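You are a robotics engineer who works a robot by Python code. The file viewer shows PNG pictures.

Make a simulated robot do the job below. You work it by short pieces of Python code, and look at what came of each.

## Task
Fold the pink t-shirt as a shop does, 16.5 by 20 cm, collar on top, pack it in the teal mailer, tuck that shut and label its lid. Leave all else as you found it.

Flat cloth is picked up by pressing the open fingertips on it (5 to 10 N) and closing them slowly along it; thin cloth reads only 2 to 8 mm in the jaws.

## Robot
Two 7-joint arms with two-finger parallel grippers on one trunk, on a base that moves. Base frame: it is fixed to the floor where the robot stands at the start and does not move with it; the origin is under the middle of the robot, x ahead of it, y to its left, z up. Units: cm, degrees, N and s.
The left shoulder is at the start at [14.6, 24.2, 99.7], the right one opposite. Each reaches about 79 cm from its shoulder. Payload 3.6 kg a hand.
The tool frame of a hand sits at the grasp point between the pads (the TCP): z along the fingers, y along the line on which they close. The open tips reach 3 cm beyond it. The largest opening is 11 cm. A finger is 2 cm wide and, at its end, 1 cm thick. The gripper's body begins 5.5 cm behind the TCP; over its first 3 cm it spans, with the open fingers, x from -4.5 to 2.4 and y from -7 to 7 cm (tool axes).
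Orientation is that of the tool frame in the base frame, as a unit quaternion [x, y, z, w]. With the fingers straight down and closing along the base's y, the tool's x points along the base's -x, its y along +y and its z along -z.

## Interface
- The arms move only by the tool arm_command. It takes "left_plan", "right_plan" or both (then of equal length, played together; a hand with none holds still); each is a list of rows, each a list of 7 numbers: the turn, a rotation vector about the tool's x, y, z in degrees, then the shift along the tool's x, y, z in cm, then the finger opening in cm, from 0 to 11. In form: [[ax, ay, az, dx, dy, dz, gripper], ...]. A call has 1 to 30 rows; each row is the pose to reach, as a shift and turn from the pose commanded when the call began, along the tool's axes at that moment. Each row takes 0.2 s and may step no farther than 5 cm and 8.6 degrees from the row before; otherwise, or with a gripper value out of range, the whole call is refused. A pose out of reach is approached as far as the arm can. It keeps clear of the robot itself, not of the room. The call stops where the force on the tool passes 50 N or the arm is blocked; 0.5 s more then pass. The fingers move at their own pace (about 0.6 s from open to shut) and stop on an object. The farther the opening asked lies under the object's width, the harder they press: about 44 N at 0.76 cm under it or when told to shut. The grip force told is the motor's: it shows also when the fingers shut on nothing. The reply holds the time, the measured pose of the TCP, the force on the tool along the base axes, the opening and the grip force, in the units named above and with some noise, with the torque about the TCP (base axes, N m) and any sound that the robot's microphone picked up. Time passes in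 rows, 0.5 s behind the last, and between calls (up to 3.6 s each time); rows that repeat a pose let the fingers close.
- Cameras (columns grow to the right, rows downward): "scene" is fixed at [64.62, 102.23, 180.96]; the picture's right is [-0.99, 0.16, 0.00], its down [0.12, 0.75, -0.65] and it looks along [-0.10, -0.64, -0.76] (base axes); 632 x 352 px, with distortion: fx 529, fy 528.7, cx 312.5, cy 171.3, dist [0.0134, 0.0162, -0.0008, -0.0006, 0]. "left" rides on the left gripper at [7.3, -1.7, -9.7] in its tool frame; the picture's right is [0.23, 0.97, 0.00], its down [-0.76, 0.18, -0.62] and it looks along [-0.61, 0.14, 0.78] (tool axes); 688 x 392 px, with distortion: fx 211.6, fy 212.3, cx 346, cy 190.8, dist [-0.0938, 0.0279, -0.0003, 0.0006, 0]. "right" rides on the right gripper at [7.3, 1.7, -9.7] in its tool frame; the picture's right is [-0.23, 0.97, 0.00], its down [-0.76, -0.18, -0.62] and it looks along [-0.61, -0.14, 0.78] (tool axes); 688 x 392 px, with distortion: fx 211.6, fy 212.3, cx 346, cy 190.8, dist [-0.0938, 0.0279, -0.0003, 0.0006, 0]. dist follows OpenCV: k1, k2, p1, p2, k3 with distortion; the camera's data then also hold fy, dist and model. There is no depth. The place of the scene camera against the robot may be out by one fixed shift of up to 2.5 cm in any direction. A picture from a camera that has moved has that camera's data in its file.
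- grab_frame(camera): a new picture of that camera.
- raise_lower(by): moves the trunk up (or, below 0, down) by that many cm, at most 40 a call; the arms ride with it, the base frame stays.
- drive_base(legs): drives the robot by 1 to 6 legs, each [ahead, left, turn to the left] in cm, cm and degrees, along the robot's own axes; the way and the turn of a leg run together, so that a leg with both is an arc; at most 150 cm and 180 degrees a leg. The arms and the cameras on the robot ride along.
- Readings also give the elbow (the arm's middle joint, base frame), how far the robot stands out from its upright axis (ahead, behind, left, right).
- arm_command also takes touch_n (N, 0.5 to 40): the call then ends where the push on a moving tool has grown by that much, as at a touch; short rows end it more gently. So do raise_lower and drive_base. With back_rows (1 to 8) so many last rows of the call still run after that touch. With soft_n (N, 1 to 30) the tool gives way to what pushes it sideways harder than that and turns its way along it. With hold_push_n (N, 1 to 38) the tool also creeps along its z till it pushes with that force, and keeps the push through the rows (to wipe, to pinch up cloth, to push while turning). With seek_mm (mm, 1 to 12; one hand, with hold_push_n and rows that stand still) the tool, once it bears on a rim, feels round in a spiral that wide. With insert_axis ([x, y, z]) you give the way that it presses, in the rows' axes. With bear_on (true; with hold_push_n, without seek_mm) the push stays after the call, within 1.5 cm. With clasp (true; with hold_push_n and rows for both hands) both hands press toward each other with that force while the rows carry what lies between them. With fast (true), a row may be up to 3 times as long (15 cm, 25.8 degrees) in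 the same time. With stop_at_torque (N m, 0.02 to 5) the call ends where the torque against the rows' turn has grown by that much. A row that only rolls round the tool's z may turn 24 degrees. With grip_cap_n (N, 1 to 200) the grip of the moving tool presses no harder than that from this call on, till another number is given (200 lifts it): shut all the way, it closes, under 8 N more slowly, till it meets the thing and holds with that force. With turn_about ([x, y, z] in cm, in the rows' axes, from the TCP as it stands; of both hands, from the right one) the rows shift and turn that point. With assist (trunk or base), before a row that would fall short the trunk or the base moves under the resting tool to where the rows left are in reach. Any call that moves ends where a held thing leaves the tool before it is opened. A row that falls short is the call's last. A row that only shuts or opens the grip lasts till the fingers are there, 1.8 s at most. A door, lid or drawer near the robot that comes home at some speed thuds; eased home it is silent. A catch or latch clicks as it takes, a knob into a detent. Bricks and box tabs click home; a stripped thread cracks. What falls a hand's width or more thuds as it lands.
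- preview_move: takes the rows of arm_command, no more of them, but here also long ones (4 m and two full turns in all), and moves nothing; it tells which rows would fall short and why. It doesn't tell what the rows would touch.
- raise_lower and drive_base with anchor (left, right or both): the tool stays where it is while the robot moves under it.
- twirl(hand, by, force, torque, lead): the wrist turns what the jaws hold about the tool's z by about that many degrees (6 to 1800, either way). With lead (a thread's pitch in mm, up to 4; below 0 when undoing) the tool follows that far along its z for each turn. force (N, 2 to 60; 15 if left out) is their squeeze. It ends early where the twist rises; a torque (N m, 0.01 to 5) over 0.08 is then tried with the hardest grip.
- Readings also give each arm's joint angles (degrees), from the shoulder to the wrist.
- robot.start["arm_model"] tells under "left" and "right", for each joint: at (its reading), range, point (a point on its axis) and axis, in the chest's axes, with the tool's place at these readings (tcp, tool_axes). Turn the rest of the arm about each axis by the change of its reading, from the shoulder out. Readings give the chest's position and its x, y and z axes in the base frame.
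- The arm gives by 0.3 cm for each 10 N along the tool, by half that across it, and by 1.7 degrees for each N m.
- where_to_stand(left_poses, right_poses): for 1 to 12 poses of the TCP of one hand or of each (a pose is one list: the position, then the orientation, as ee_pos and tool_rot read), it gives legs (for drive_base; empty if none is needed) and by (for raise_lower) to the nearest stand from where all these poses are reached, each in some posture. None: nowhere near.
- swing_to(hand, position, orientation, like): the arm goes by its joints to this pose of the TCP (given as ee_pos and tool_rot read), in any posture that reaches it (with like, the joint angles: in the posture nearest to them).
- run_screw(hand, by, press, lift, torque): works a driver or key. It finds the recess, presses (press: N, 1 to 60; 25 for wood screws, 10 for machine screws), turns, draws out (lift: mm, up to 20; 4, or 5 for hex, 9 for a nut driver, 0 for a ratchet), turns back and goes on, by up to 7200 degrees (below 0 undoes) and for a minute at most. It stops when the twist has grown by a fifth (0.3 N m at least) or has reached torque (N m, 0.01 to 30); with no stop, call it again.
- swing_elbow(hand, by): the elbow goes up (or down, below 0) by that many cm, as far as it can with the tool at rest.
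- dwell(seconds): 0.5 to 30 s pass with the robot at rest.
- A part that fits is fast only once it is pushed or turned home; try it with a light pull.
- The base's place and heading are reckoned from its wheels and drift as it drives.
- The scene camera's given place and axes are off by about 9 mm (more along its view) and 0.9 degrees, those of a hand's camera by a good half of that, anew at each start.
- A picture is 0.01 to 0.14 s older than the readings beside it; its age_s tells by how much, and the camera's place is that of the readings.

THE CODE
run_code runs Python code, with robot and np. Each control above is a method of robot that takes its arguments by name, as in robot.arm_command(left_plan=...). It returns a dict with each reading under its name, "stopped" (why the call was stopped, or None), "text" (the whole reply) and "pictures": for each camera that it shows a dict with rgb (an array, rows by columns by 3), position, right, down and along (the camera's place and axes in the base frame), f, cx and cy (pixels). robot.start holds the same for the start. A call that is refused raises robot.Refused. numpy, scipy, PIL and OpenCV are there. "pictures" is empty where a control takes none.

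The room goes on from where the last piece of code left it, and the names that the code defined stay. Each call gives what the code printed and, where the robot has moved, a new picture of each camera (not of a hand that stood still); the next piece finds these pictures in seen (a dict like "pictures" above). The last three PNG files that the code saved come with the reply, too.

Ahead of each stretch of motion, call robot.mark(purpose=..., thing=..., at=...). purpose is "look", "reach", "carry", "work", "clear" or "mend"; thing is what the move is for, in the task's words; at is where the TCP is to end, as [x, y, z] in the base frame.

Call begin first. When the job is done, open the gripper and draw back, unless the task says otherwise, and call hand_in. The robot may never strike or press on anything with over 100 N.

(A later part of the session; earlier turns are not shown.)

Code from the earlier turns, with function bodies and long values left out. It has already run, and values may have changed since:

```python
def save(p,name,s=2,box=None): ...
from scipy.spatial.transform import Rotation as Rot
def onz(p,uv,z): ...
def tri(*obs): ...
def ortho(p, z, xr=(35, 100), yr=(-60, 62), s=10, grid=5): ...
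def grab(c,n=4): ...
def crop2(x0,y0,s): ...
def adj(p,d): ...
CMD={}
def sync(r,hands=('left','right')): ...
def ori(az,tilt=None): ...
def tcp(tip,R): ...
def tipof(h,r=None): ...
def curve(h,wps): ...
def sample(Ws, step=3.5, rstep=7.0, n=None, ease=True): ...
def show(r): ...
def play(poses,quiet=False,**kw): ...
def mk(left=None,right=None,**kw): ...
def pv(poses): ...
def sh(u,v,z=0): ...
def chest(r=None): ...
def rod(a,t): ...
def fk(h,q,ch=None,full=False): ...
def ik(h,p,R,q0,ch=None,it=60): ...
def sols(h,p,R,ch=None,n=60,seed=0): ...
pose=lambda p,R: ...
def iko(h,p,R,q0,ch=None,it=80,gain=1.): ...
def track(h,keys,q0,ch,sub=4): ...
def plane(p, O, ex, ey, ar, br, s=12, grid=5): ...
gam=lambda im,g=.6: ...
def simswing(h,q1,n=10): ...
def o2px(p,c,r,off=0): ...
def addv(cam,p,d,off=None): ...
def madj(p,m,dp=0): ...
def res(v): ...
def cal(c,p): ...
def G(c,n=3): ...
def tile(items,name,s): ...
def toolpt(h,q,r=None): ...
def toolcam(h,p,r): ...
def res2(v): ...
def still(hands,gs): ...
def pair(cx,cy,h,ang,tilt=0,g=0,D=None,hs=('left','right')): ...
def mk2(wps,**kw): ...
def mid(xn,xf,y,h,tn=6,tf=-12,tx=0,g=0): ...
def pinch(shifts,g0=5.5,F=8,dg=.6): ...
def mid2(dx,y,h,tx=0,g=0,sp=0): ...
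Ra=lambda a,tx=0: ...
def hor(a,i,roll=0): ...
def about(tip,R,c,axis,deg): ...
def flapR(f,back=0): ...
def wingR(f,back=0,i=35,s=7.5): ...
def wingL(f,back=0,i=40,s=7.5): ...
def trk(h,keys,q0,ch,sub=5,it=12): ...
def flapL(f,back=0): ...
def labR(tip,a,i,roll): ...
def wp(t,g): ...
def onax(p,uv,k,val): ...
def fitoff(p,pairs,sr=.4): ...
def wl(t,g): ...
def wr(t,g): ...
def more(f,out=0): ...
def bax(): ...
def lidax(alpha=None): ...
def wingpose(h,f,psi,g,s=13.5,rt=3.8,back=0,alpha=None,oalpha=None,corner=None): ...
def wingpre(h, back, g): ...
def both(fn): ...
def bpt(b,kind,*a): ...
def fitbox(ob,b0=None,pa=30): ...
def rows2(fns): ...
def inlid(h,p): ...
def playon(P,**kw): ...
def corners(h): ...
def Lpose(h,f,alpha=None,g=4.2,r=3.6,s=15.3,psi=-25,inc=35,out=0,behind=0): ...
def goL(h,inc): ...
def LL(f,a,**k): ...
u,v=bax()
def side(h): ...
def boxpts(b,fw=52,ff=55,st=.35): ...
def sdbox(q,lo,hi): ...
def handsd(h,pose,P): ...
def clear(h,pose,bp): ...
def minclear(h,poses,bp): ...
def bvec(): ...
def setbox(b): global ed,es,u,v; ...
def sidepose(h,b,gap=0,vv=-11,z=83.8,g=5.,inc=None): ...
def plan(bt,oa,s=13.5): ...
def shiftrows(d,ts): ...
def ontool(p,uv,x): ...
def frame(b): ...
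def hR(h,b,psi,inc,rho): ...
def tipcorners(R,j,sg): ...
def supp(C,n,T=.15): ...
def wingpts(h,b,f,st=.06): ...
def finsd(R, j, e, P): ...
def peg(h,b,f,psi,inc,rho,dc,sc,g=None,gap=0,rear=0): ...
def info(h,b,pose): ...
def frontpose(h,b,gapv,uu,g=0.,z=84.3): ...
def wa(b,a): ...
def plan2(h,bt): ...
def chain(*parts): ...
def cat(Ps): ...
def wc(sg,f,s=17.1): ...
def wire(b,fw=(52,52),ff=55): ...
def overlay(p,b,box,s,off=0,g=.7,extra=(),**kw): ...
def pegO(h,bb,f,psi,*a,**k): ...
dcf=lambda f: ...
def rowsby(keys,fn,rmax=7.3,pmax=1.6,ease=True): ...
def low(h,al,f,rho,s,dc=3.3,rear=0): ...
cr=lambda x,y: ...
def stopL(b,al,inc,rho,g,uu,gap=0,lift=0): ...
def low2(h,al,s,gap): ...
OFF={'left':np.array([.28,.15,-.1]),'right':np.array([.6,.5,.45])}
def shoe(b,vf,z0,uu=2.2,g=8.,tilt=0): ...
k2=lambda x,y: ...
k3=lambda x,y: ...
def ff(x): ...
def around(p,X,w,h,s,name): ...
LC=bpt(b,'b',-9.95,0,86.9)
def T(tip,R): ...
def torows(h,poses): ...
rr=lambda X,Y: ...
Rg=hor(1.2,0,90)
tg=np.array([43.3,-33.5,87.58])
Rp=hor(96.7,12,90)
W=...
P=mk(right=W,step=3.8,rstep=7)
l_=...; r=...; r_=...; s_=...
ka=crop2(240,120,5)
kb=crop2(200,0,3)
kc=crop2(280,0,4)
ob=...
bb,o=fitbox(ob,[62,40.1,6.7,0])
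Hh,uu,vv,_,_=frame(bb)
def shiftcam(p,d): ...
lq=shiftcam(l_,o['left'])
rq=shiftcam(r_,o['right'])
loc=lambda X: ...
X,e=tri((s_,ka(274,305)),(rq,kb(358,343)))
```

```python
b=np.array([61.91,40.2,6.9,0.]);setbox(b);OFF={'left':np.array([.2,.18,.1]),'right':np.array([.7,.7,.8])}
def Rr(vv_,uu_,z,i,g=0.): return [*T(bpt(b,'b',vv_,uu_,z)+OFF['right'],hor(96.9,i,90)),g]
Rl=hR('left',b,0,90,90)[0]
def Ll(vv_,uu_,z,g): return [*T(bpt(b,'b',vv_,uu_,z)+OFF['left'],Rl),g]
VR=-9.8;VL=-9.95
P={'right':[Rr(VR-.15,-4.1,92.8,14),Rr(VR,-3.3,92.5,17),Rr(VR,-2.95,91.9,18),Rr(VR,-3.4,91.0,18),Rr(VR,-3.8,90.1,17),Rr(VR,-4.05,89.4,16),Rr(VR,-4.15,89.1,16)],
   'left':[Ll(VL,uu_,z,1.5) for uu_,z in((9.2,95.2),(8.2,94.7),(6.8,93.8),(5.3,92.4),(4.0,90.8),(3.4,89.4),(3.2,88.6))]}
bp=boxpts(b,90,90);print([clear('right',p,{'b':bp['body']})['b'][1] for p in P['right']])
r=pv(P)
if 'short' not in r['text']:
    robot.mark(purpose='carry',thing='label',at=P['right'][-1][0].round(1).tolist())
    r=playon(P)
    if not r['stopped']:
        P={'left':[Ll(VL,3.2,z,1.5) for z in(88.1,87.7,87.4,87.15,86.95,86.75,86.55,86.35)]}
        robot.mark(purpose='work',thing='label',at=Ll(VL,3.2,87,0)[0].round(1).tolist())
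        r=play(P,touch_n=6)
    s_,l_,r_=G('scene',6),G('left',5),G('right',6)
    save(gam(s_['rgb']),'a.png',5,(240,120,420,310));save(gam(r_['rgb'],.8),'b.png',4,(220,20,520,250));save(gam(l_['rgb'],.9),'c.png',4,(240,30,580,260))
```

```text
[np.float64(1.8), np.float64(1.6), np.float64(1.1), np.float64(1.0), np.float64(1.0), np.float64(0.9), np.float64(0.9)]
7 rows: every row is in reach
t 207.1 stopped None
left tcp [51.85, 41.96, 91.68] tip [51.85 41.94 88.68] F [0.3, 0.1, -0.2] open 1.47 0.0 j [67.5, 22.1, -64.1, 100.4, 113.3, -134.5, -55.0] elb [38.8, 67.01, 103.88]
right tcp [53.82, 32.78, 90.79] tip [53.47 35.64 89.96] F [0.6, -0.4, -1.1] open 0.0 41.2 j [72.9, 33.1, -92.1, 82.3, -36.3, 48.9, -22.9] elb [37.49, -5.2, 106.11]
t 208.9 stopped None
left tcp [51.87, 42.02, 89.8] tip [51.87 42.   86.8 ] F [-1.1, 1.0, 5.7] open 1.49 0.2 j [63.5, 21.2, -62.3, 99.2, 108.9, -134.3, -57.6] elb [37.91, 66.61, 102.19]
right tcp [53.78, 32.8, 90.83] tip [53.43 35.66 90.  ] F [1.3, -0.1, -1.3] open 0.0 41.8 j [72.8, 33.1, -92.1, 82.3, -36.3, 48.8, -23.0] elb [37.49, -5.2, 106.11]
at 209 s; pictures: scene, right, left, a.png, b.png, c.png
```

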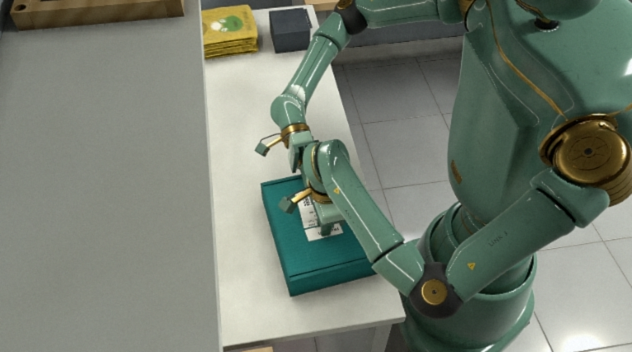

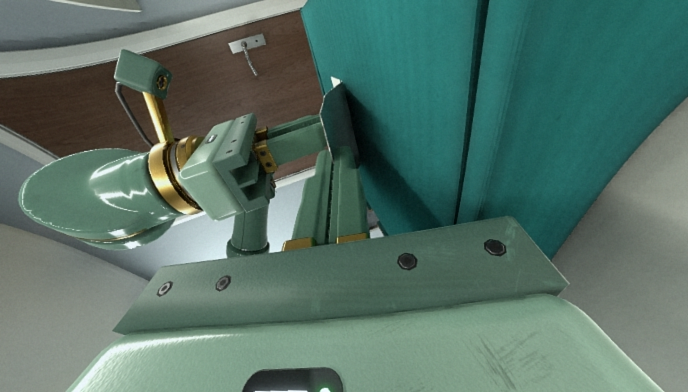

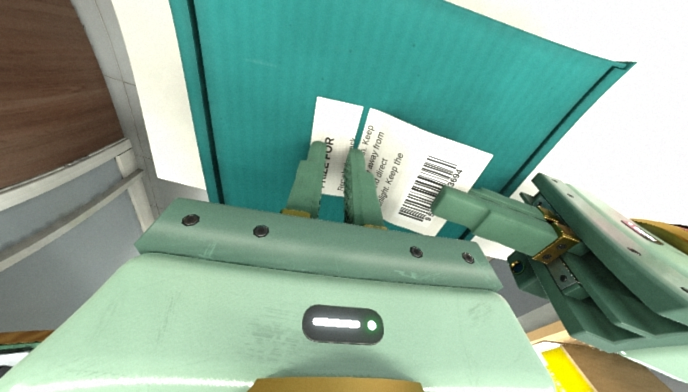

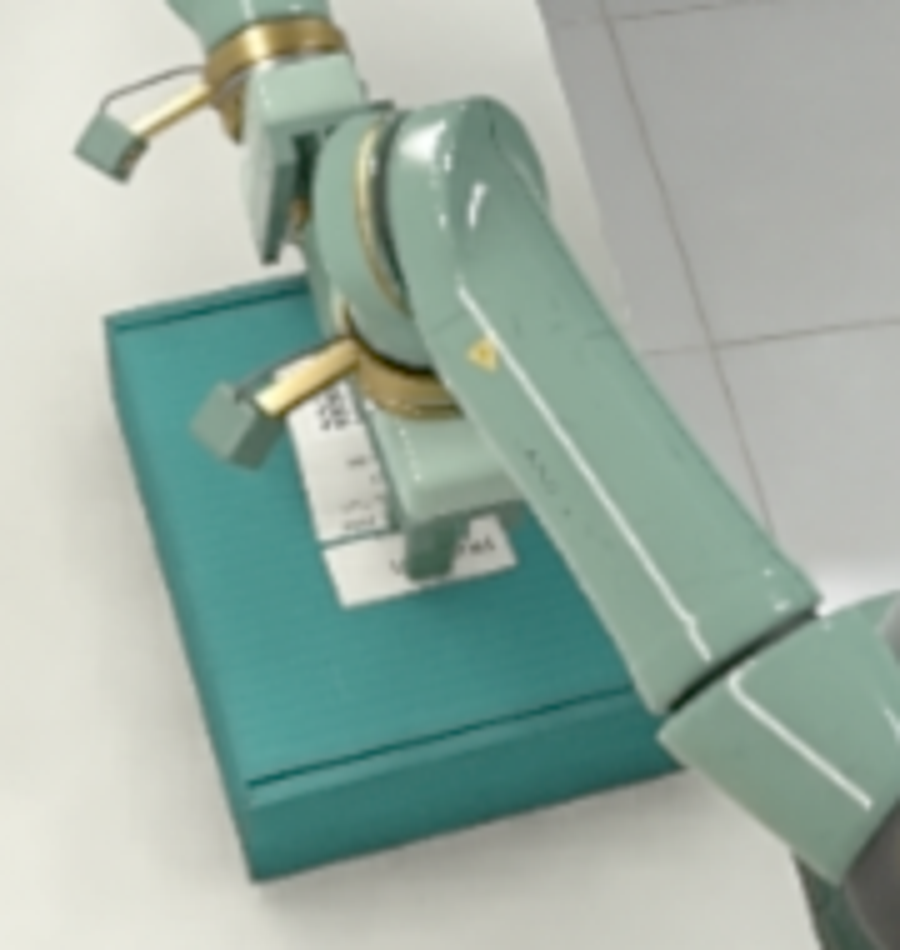

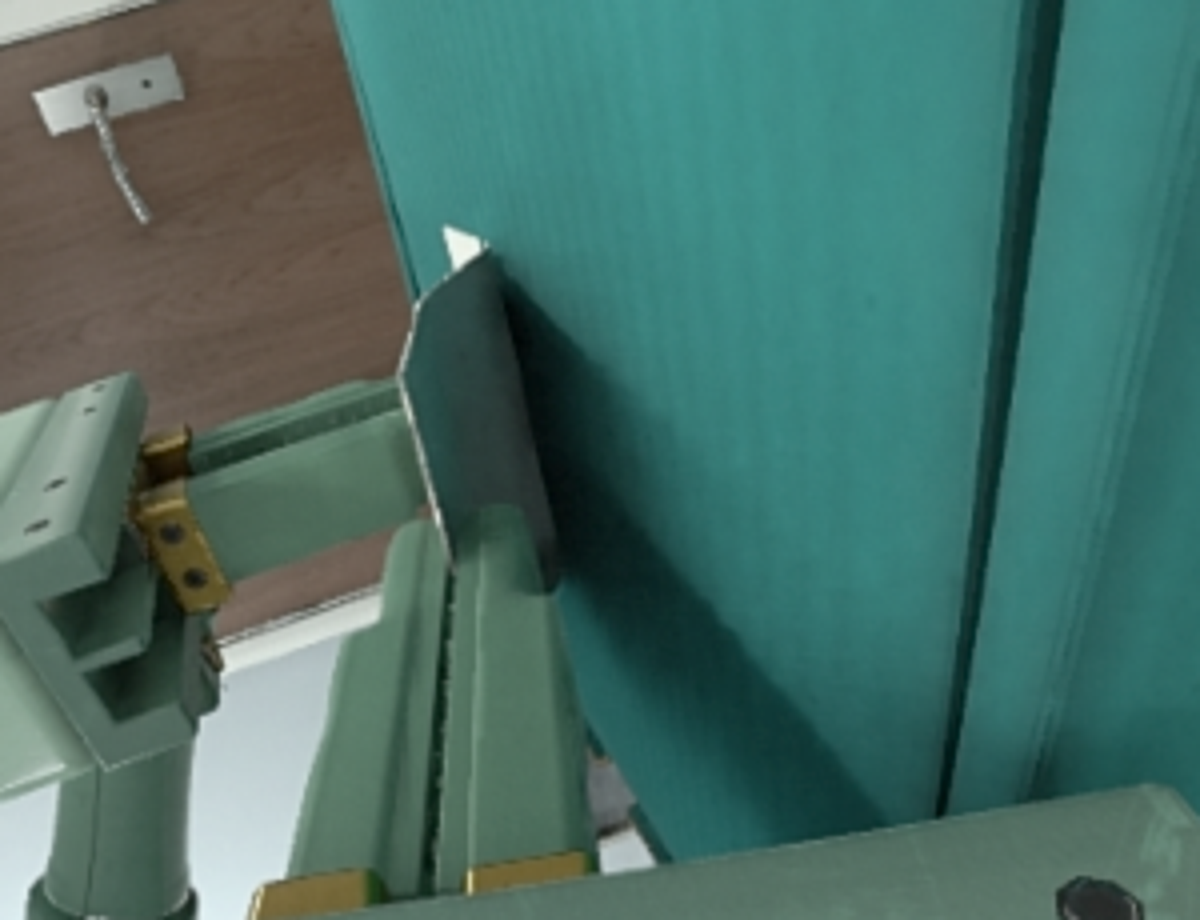

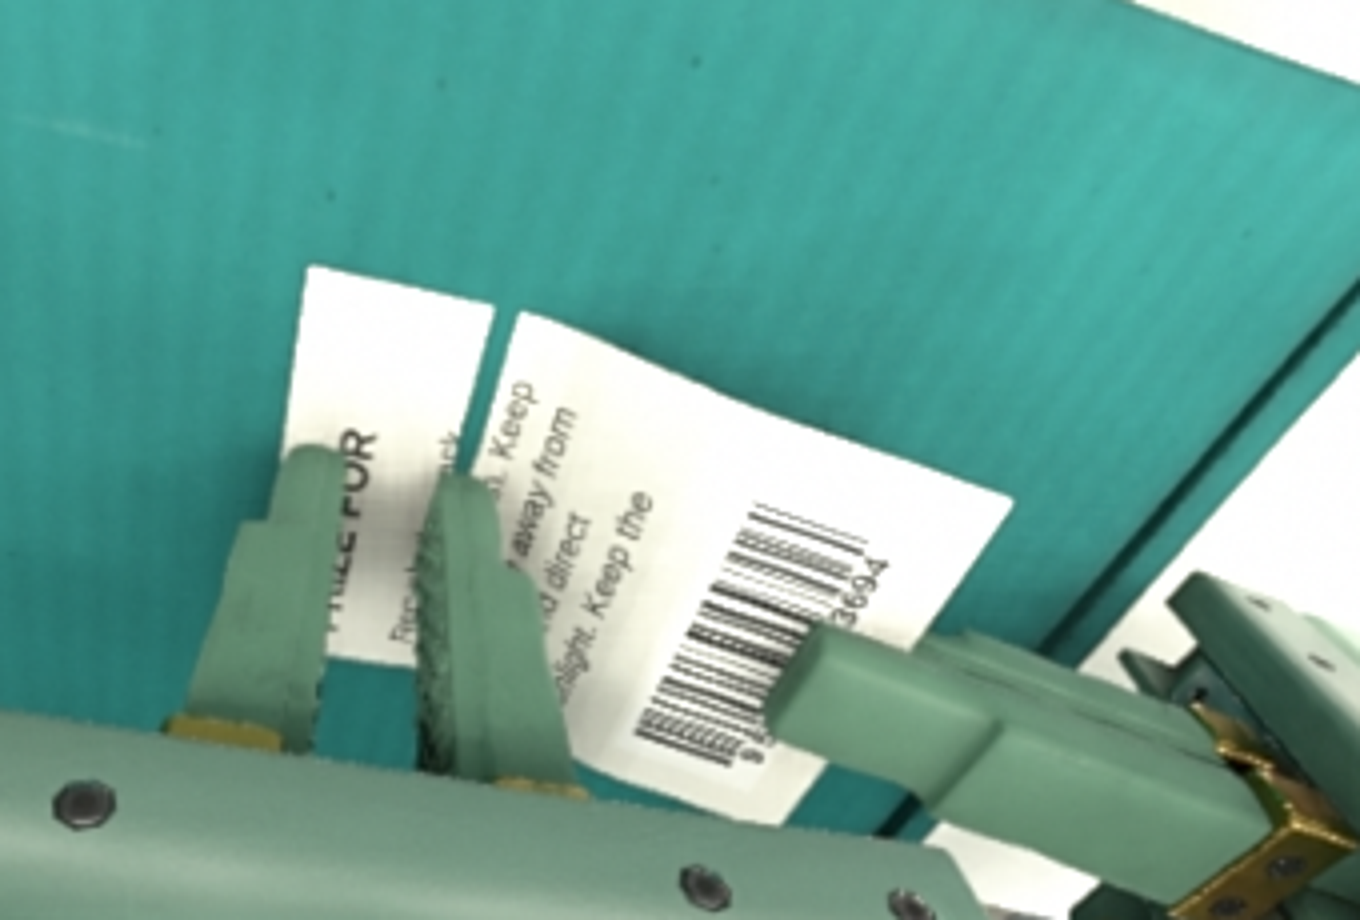

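```python
p0,R0_,_=CMD['right'];z0_=R0_.as_matrix()[:,2]
P={'right':[[p0.copy(),R0_,1.5]]+mk(right=[(p0-3.5*z0_,R0_,1.6),(p0-9*z0_+[0,0,1.5],R0_,3.),(p0-20*u+[-3,0,9],hor(90,20,90),5.)],step=2.6)['right']}
P['right']=[[p,R,max(g,1.5)] for p,R,g in P['right']]
r=pv(P)
if 'short' not in r['text']:
    robot.mark(purpose='clear',thing='label',at=P['right'][-1][0].round(1).tolist())
    r=playon(P)
    s_,l_,r_=G('scene',6),G('left',5),G('right',6)
    save(gam(s_['rgb']),'a.png',5,(240,120,420,310));save(gam(r_['rgb'],.8),'b.png',5,(280,20,520,220));save(gam(l_['rgb'],.9),'c.png',4,(240,30,580,260))
```

```text
12 rows: every row is in reach
t 212.0 stopped None
left tcp [51.88, 42.04, 89.78] tip [51.9  42.02 86.78] F [0.6, 1.1, 7.8] open 1.51 1.5 j [63.7, 21.4, -62.4, 99.7, 109.0, -134.4, -57.1] elb [37.9, 66.71, 102.09]
right tcp [53.17, 12.91, 99.81] tip [53.17 15.73 98.8 ] F [0.6, -0.2, -0.9] open 4.91 0.0 j [83.6, 64.2, -91.8, 95.6, -39.7, 64.4, -22.0] elb [28.2, -17.5, 113.9]
at 212 s; pictures: scene, right, a.png, b.png, c.png
```

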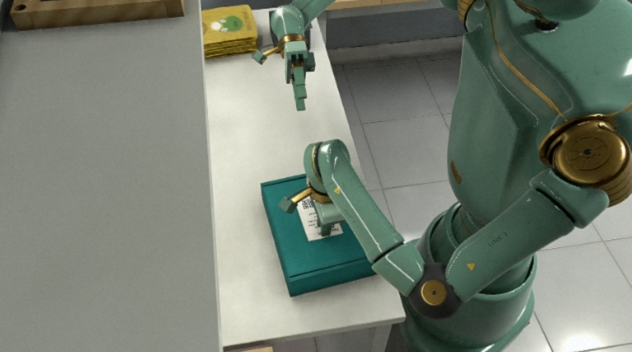

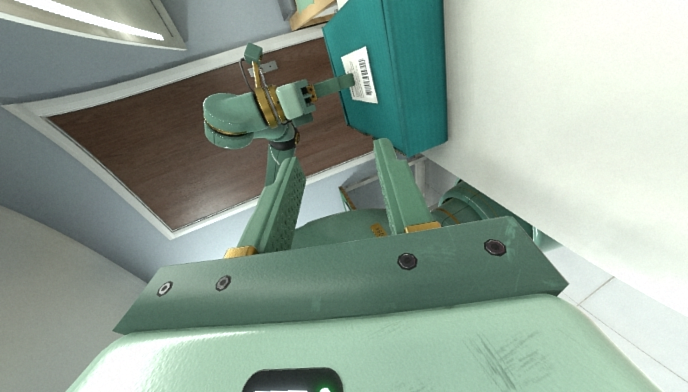

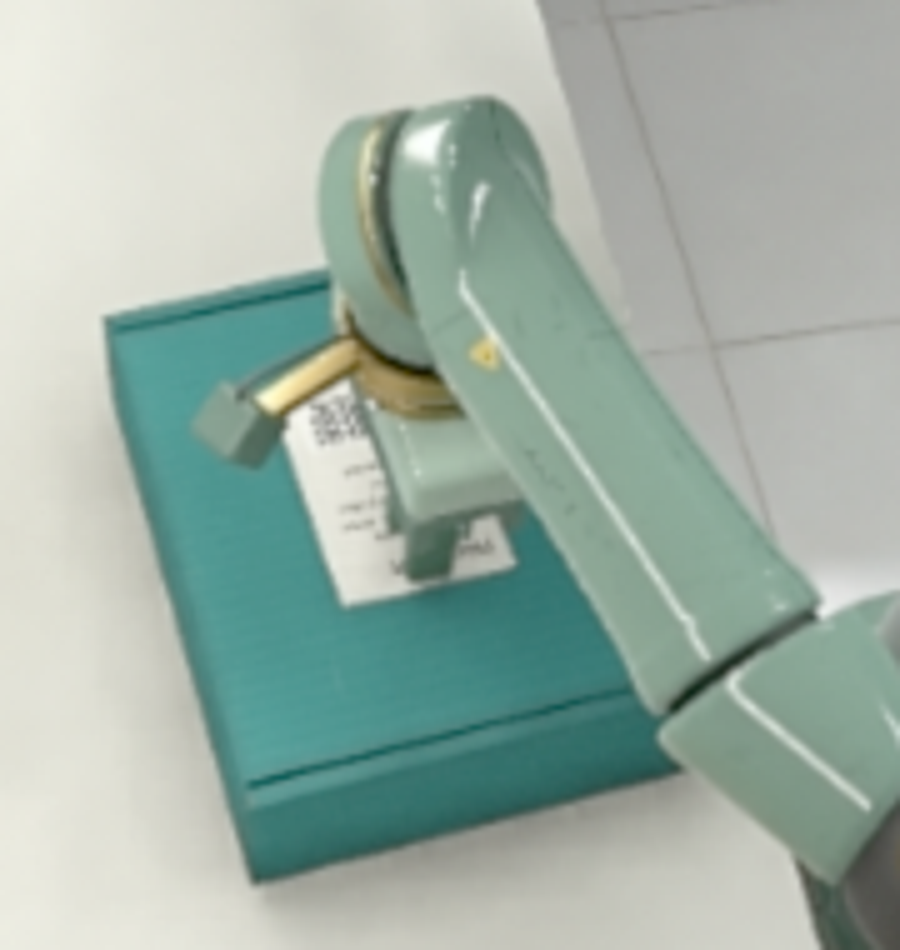

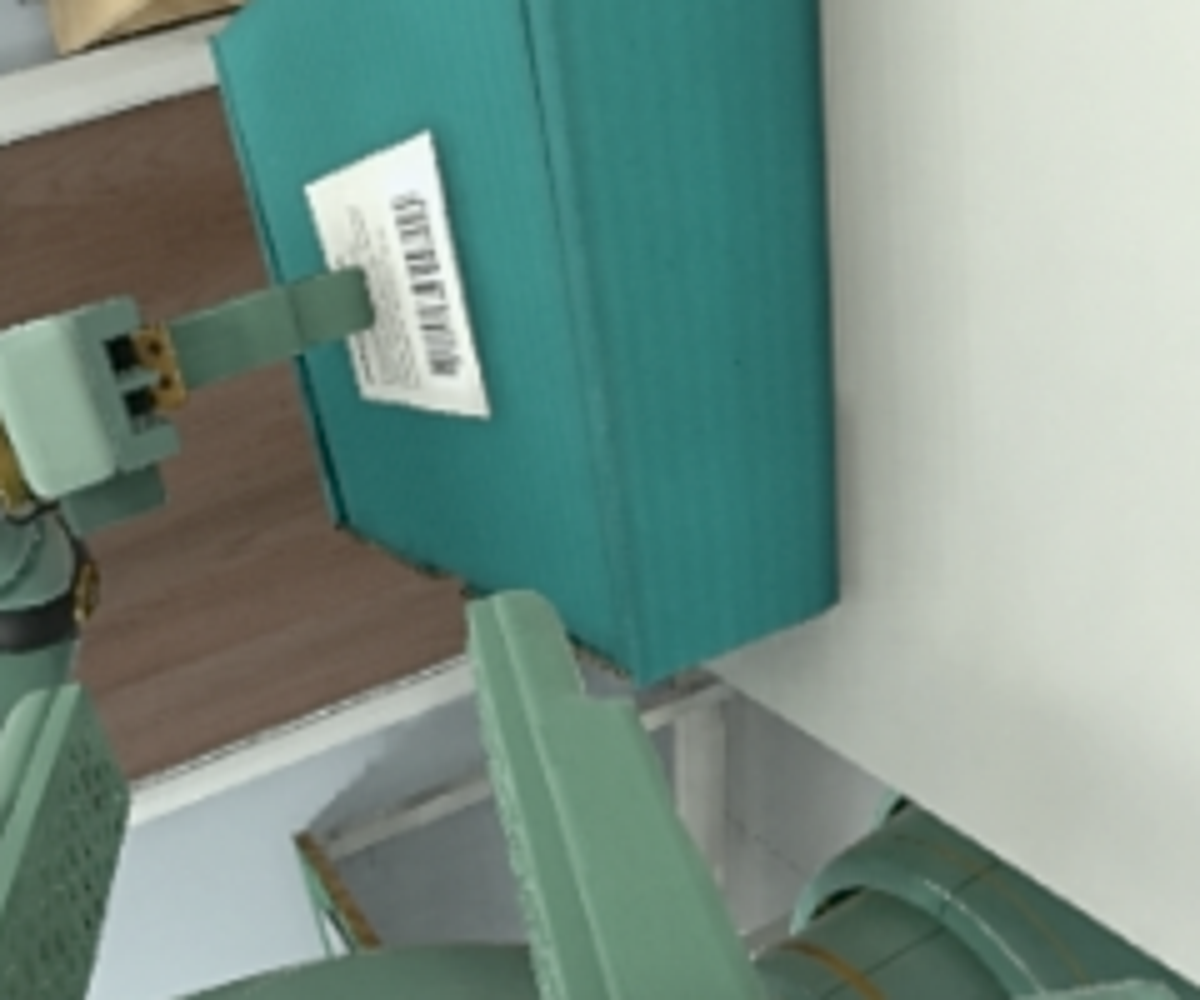

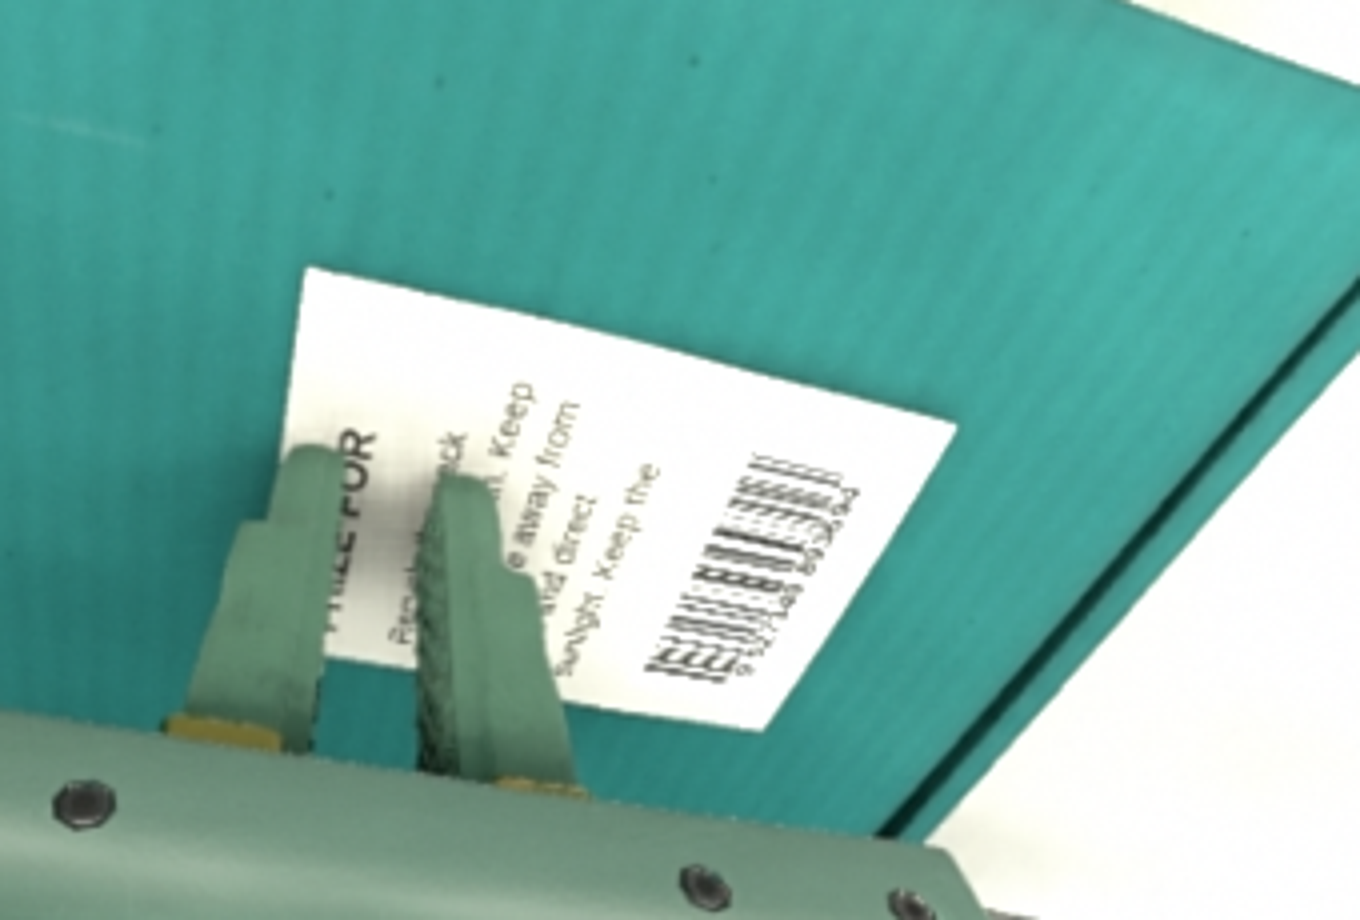

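```python
kc=crop2(240,30,4);lq=shiftcam(l_,OFF['left']);Hh,uu,vv,_,_=frame(b)
C=[loc(onz(lq,kc(*q),86.75)) for q in((307,267),(957,425),(762,731))];print(C)
p0,R0_,_=CMD['left'];uf=loc(tipof('left')-OFF['left'])[1];print('hand u',uf)
ge=float(np.clip((uf+.75)-(min(C[1][1],C[2][1])+1.35),5,9.5));print(ge)
gs=np.r_[1.5,np.linspace(1.5,ge,9)[1:],ge,ge]
P={'left':[[p0-u*(g-1.5)/2*1.0,R0_,float(g)] for g in gs]}
# the fingers lead the arm by about one row
for k in range(len(gs)): P['left'][k][2]=float(gs[max(k-1,0)]) if k<len(gs)-1 else ge
robot.mark(purpose='work',thing='label',at=P['left'][-1][0].round(1).tolist())
r=play(P,hold_push_n=8)
s_,l_,r_=G('scene',6),G('left',5),G('right',6)
save(gam(r_['rgb'],.9),'b.png',8,(310,30,430,130));save(gam(l_['rgb'],.9),'c.png',4,(180,30,520,260))
```

```text
[array([-6.05,  4.81, 86.75]), array([-5.9 , -6.62, 86.75]), array([-13.49,  -6.69,  86.75])]
hand u 2.86
8.95
t 214.3 stopped None
left tcp [52.32, 38.31, 89.74] tip [52.35 38.29 86.74] F [-0.3, 3.6, 8.0] open 8.99 0.1 j [65.3, 15.3, -64.1, 94.6, 107.0, -133.5, -56.1] elb [39.0, 63.39, 102.3]
right tcp [53.16, 12.95, 99.82] tip [53.15 15.77 98.81] F [0.5, -0.4, -1.0] open 4.91 0.0 j [83.6, 64.2, -91.8, 95.5, -39.7, 64.5, -22.0] elb [28.3, -17.5, 113.91]
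at 214 s; pictures: scene, left, b.png, c.png
```

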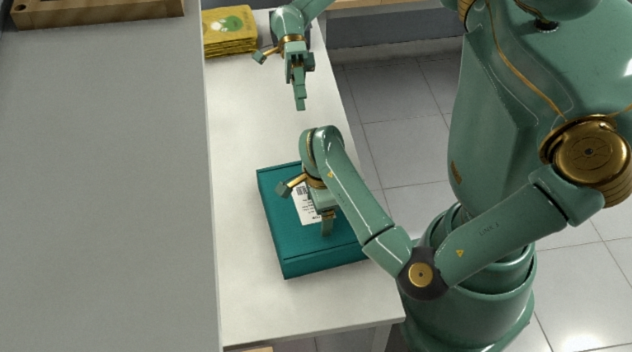

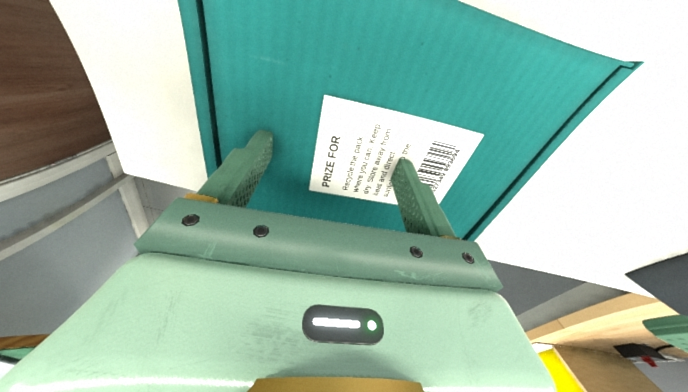

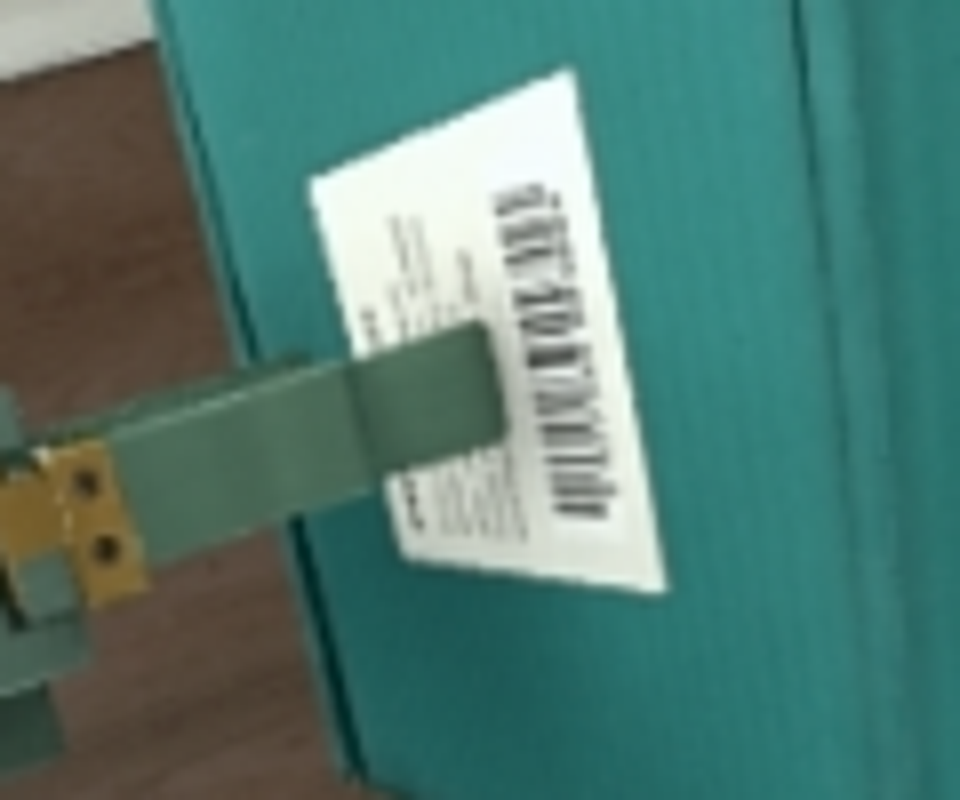

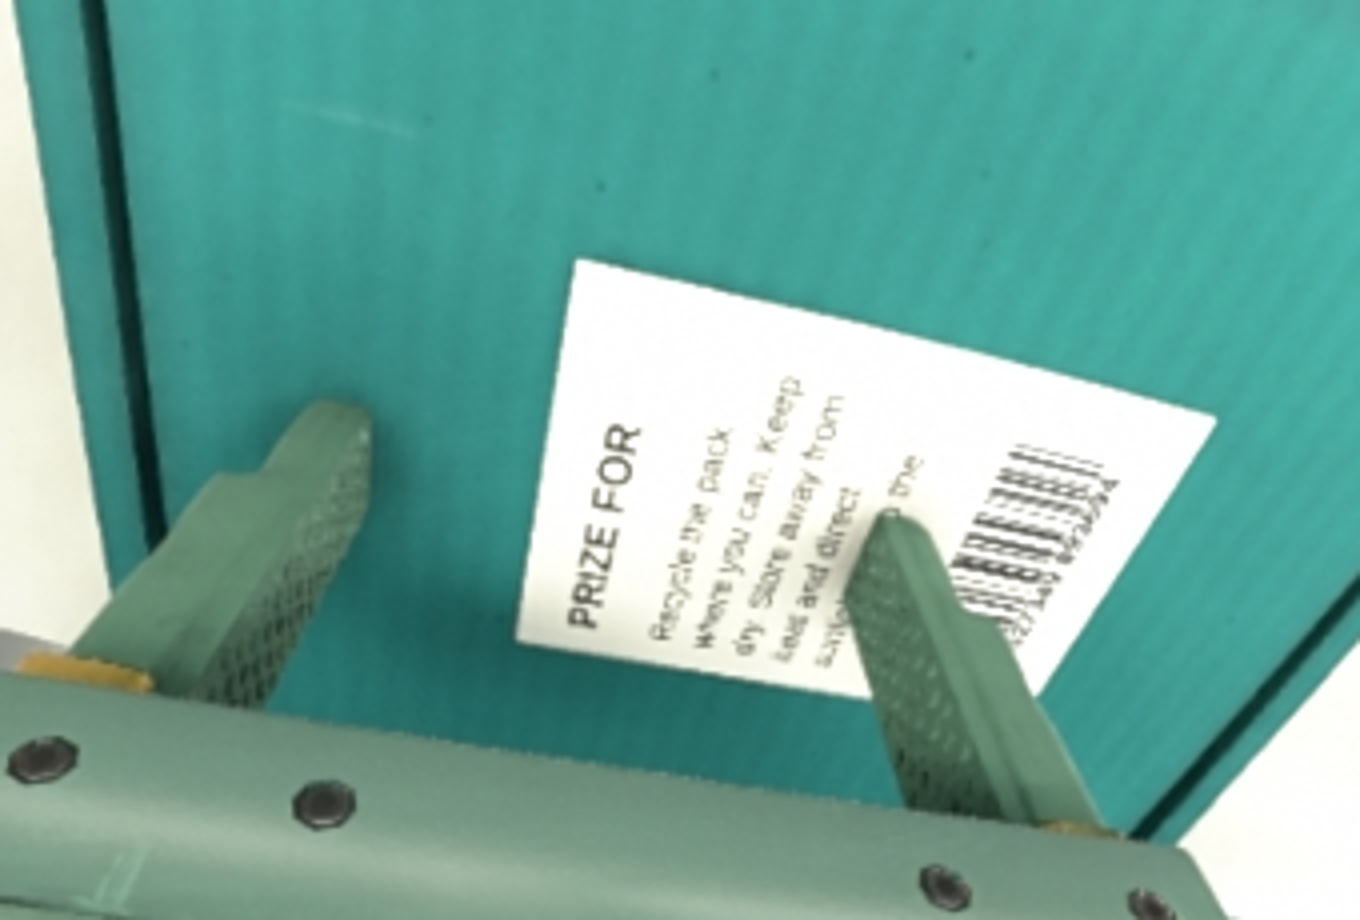

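```python
kc=crop2(180,30,4)
C=[onz(l_,kc(*q),86.8) for q in((577,259),(1217,418),(516,639))];print(np.round(C,2))
e1=C[1]-C[0];e2=C[2]-C[0];print(np.linalg.norm(e1).round(2),np.linalg.norm(e2).round(2))
e1n=e1/np.linalg.norm(e1);mid=C[0]+e2/2
tgt=mid+e1n*(np.linalg.norm(e1)-3.7);tgt[2]=86.8;print(tgt.round(2))
p0,R0_,_=CMD['left'];pt=tcp(tgt,R0_)
P=mk(left=[(p0+[0,0,1.3],R0_,8.9),((p0+pt)/2+[0,0,2.0],R0_,5.),(pt+[0,0,1.2],R0_,3.2)],step=1.6)
P['left'][0][2]=8.95
robot.mark(purpose='work',thing='label',at=pt.round(1).tolist())
r=play(P)
P={'left':[[pt+[0,0,dz],R0_,3.2] for dz in(.75,.45,.2,0,-.15,-.3,-.45,-.6)]}
r=play(P,touch_n=11)
s_,l_,r_=G('scene',6),G('left',5),G('right',6)
save(gam(r_['rgb'],.9),'b.png',8,(310,30,430,130));save(gam(l_['rgb'],.9),'c.png',4,(150,30,490,260))
```

```text
[[56.21 40.34 86.8 ]
 [57.73 29.1  86.8 ]
 [48.85 39.36 86.8 ]]
11.35 7.42
[53.56 32.27 86.8 ]
t 216.3 stopped None
left tcp [53.5, 32.24, 90.65] tip [53.51 32.22 87.65] F [0.2, 0.2, -0.4] open 3.15 0.0 j [69.3, 4.6, -66.1, 83.1, 105.4, -132.0, -56.7] elb [40.4, 57.5, 103.78]
right tcp [53.21, 12.92, 99.79] tip [53.2  15.74 98.78] F [0.5, -0.2, -1.2] open 4.91 0.0 j [83.6, 64.2, -91.8, 95.5, -39.8, 64.5, -22.0] elb [28.19, -17.51, 113.91]
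t 218.1 stopped stopped in row 6 (left hand): the force on the tool changed by as much as was asked; the commanded pose now lies on the row's line, as far along as the tool got
left tcp [53.56, 32.21, 89.78] tip [53.58 32.2  86.78] F [0.3, 0.3, 2.1] open 3.15 0.3 j [67.4, 4.0, -65.1, 82.4, 103.0, -131.9, -57.9] elb [40.01, 57.29, 103.12]
right tcp [53.19, 12.91, 99.79] tip [53.18 15.73 98.78] F [0.6, -0.2, -1.1] open 4.91 0.0 j [83.5, 64.1, -91.8, 95.4, -39.7, 64.5, -22.1] elb [28.19, -17.4, 113.88]
at 218 s; pictures: scene, left, b.png, c.png
```

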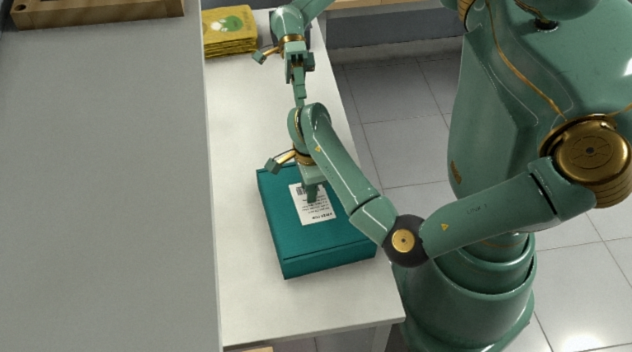

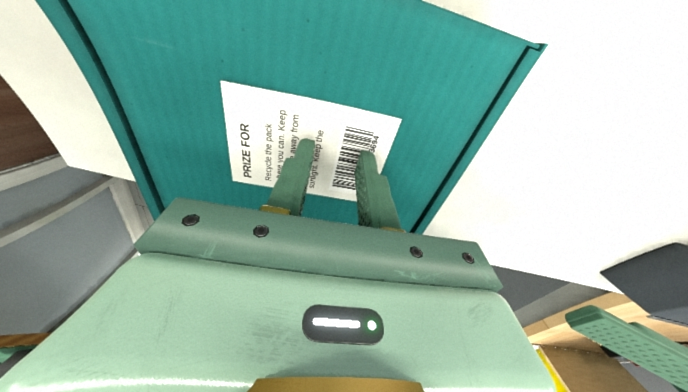

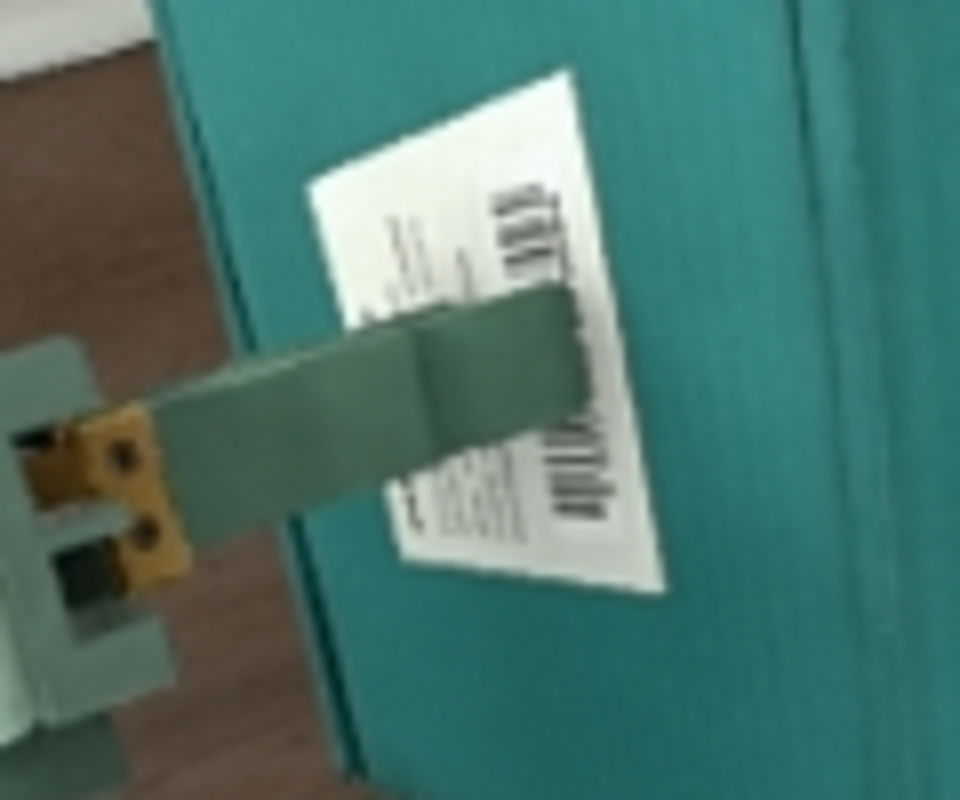

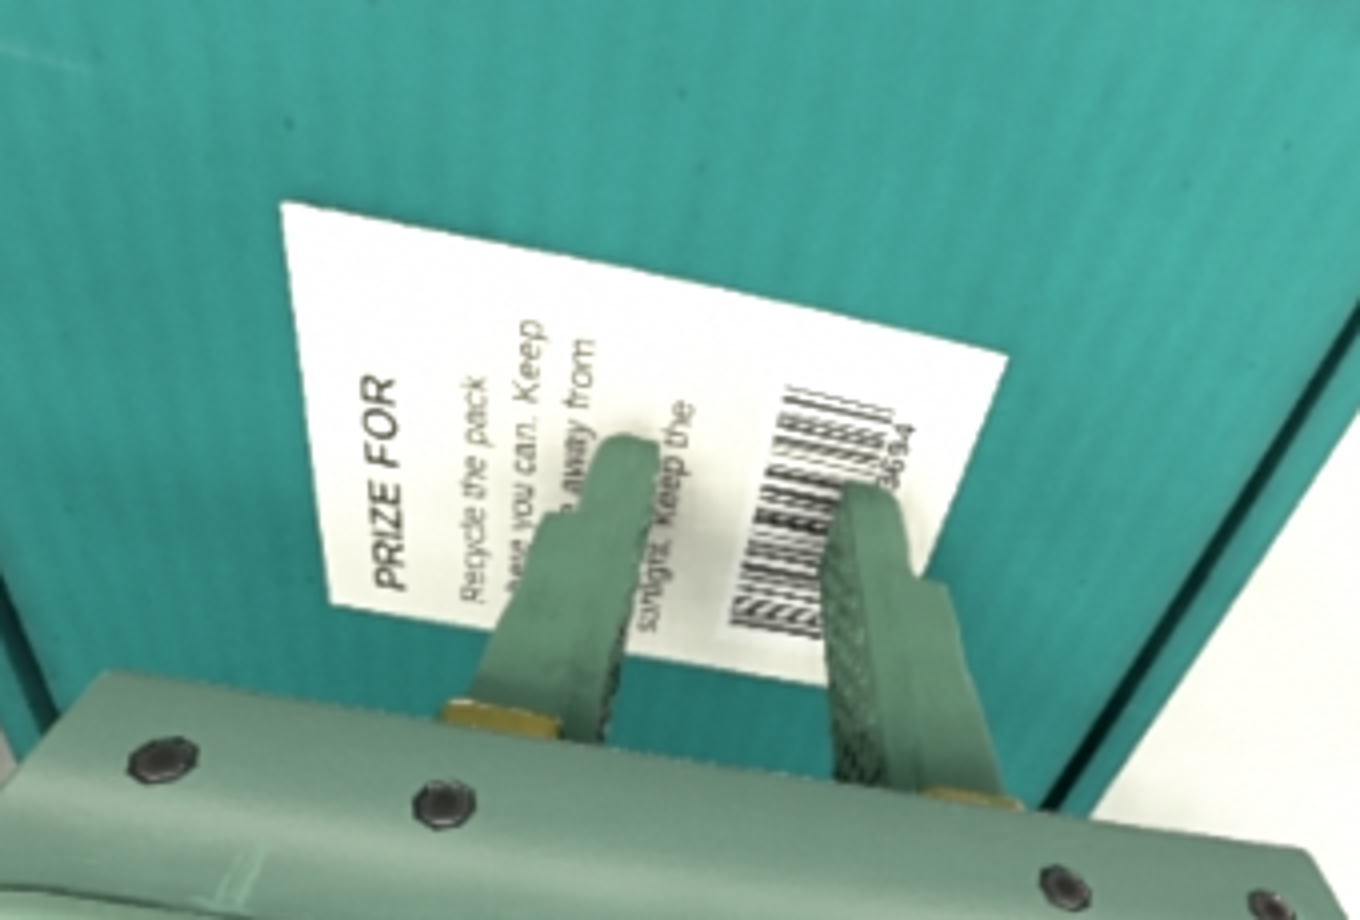

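```python
robot.mark(purpose='work',thing='label',at=CMD['left'][0].round(1).tolist())
r=play(still(['left'],[3.2]*5),hold_push_n=10)
p0,R0_,_=CMD['left']
P=mk(left=[(p0+[0,0,3.5],R0_,3.2),(p0+[-3,9,10],R0_,5.5),(np.array([43.,58,104]),Rot.from_rotvec(np.radians([-20,0,0]))*R0_,7.)],step=3.6)
r=pv(P)
if 'short' not in r['text']:
    robot.mark(purpose='clear',thing='teal mailer',at=P['left'][-1][0].round(1).tolist())
    r=play(P)
s_,l_,r_=G('scene',8),G('left',6),G('right',8)
save(gam(s_['rgb'],.85),'a.png',6,(235,135,400,300));save(gam(r_['rgb'],.85),'b.png',7,(300,0,470,180));save(gam(l_['rgb'],.9),'c.png',4,(330,60,620,260))
```

```text
t 219.2 stopped None
left tcp [53.54, 32.21, 89.77] tip [53.57 32.21 86.77] F [0.9, 1.1, 10.7] open 3.15 0.0 j [67.3, 4.0, -65.1, 82.4, 102.6, -131.8, -58.0] elb [39.89, 57.28, 103.01]
right tcp [53.15, 12.93, 99.79] tip [53.14 15.75 98.78] F [0.4, -0.2, -1.1] open 4.91 0.0 j [83.5, 64.1, -91.9, 95.4, -39.7, 64.5, -22.1] elb [28.3, -17.4, 113.88]
12 rows: every row is in reach
t 222.2 stopped None
left tcp [43.17, 58.15, 103.65] tip [ 43.17  57.11 100.83] F [0.2, 0.0, -0.7] open 7.06 0.0 j [56.4, 62.3, -32.8, 128.2, 139.5, -121.8, -71.8] elb [25.91, 84.61, 109.29]
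right tcp [53.21, 12.93, 99.78] tip [53.2  15.75 98.77] F [0.6, -0.3, -1.0] open 4.91 0.1 j [83.6, 64.2, -91.8, 95.5, -39.7, 64.5, -22.0] elb [28.19, -17.49, 113.9]
at 222 s; pictures: scene, left, a.png, b.png, c.png
```

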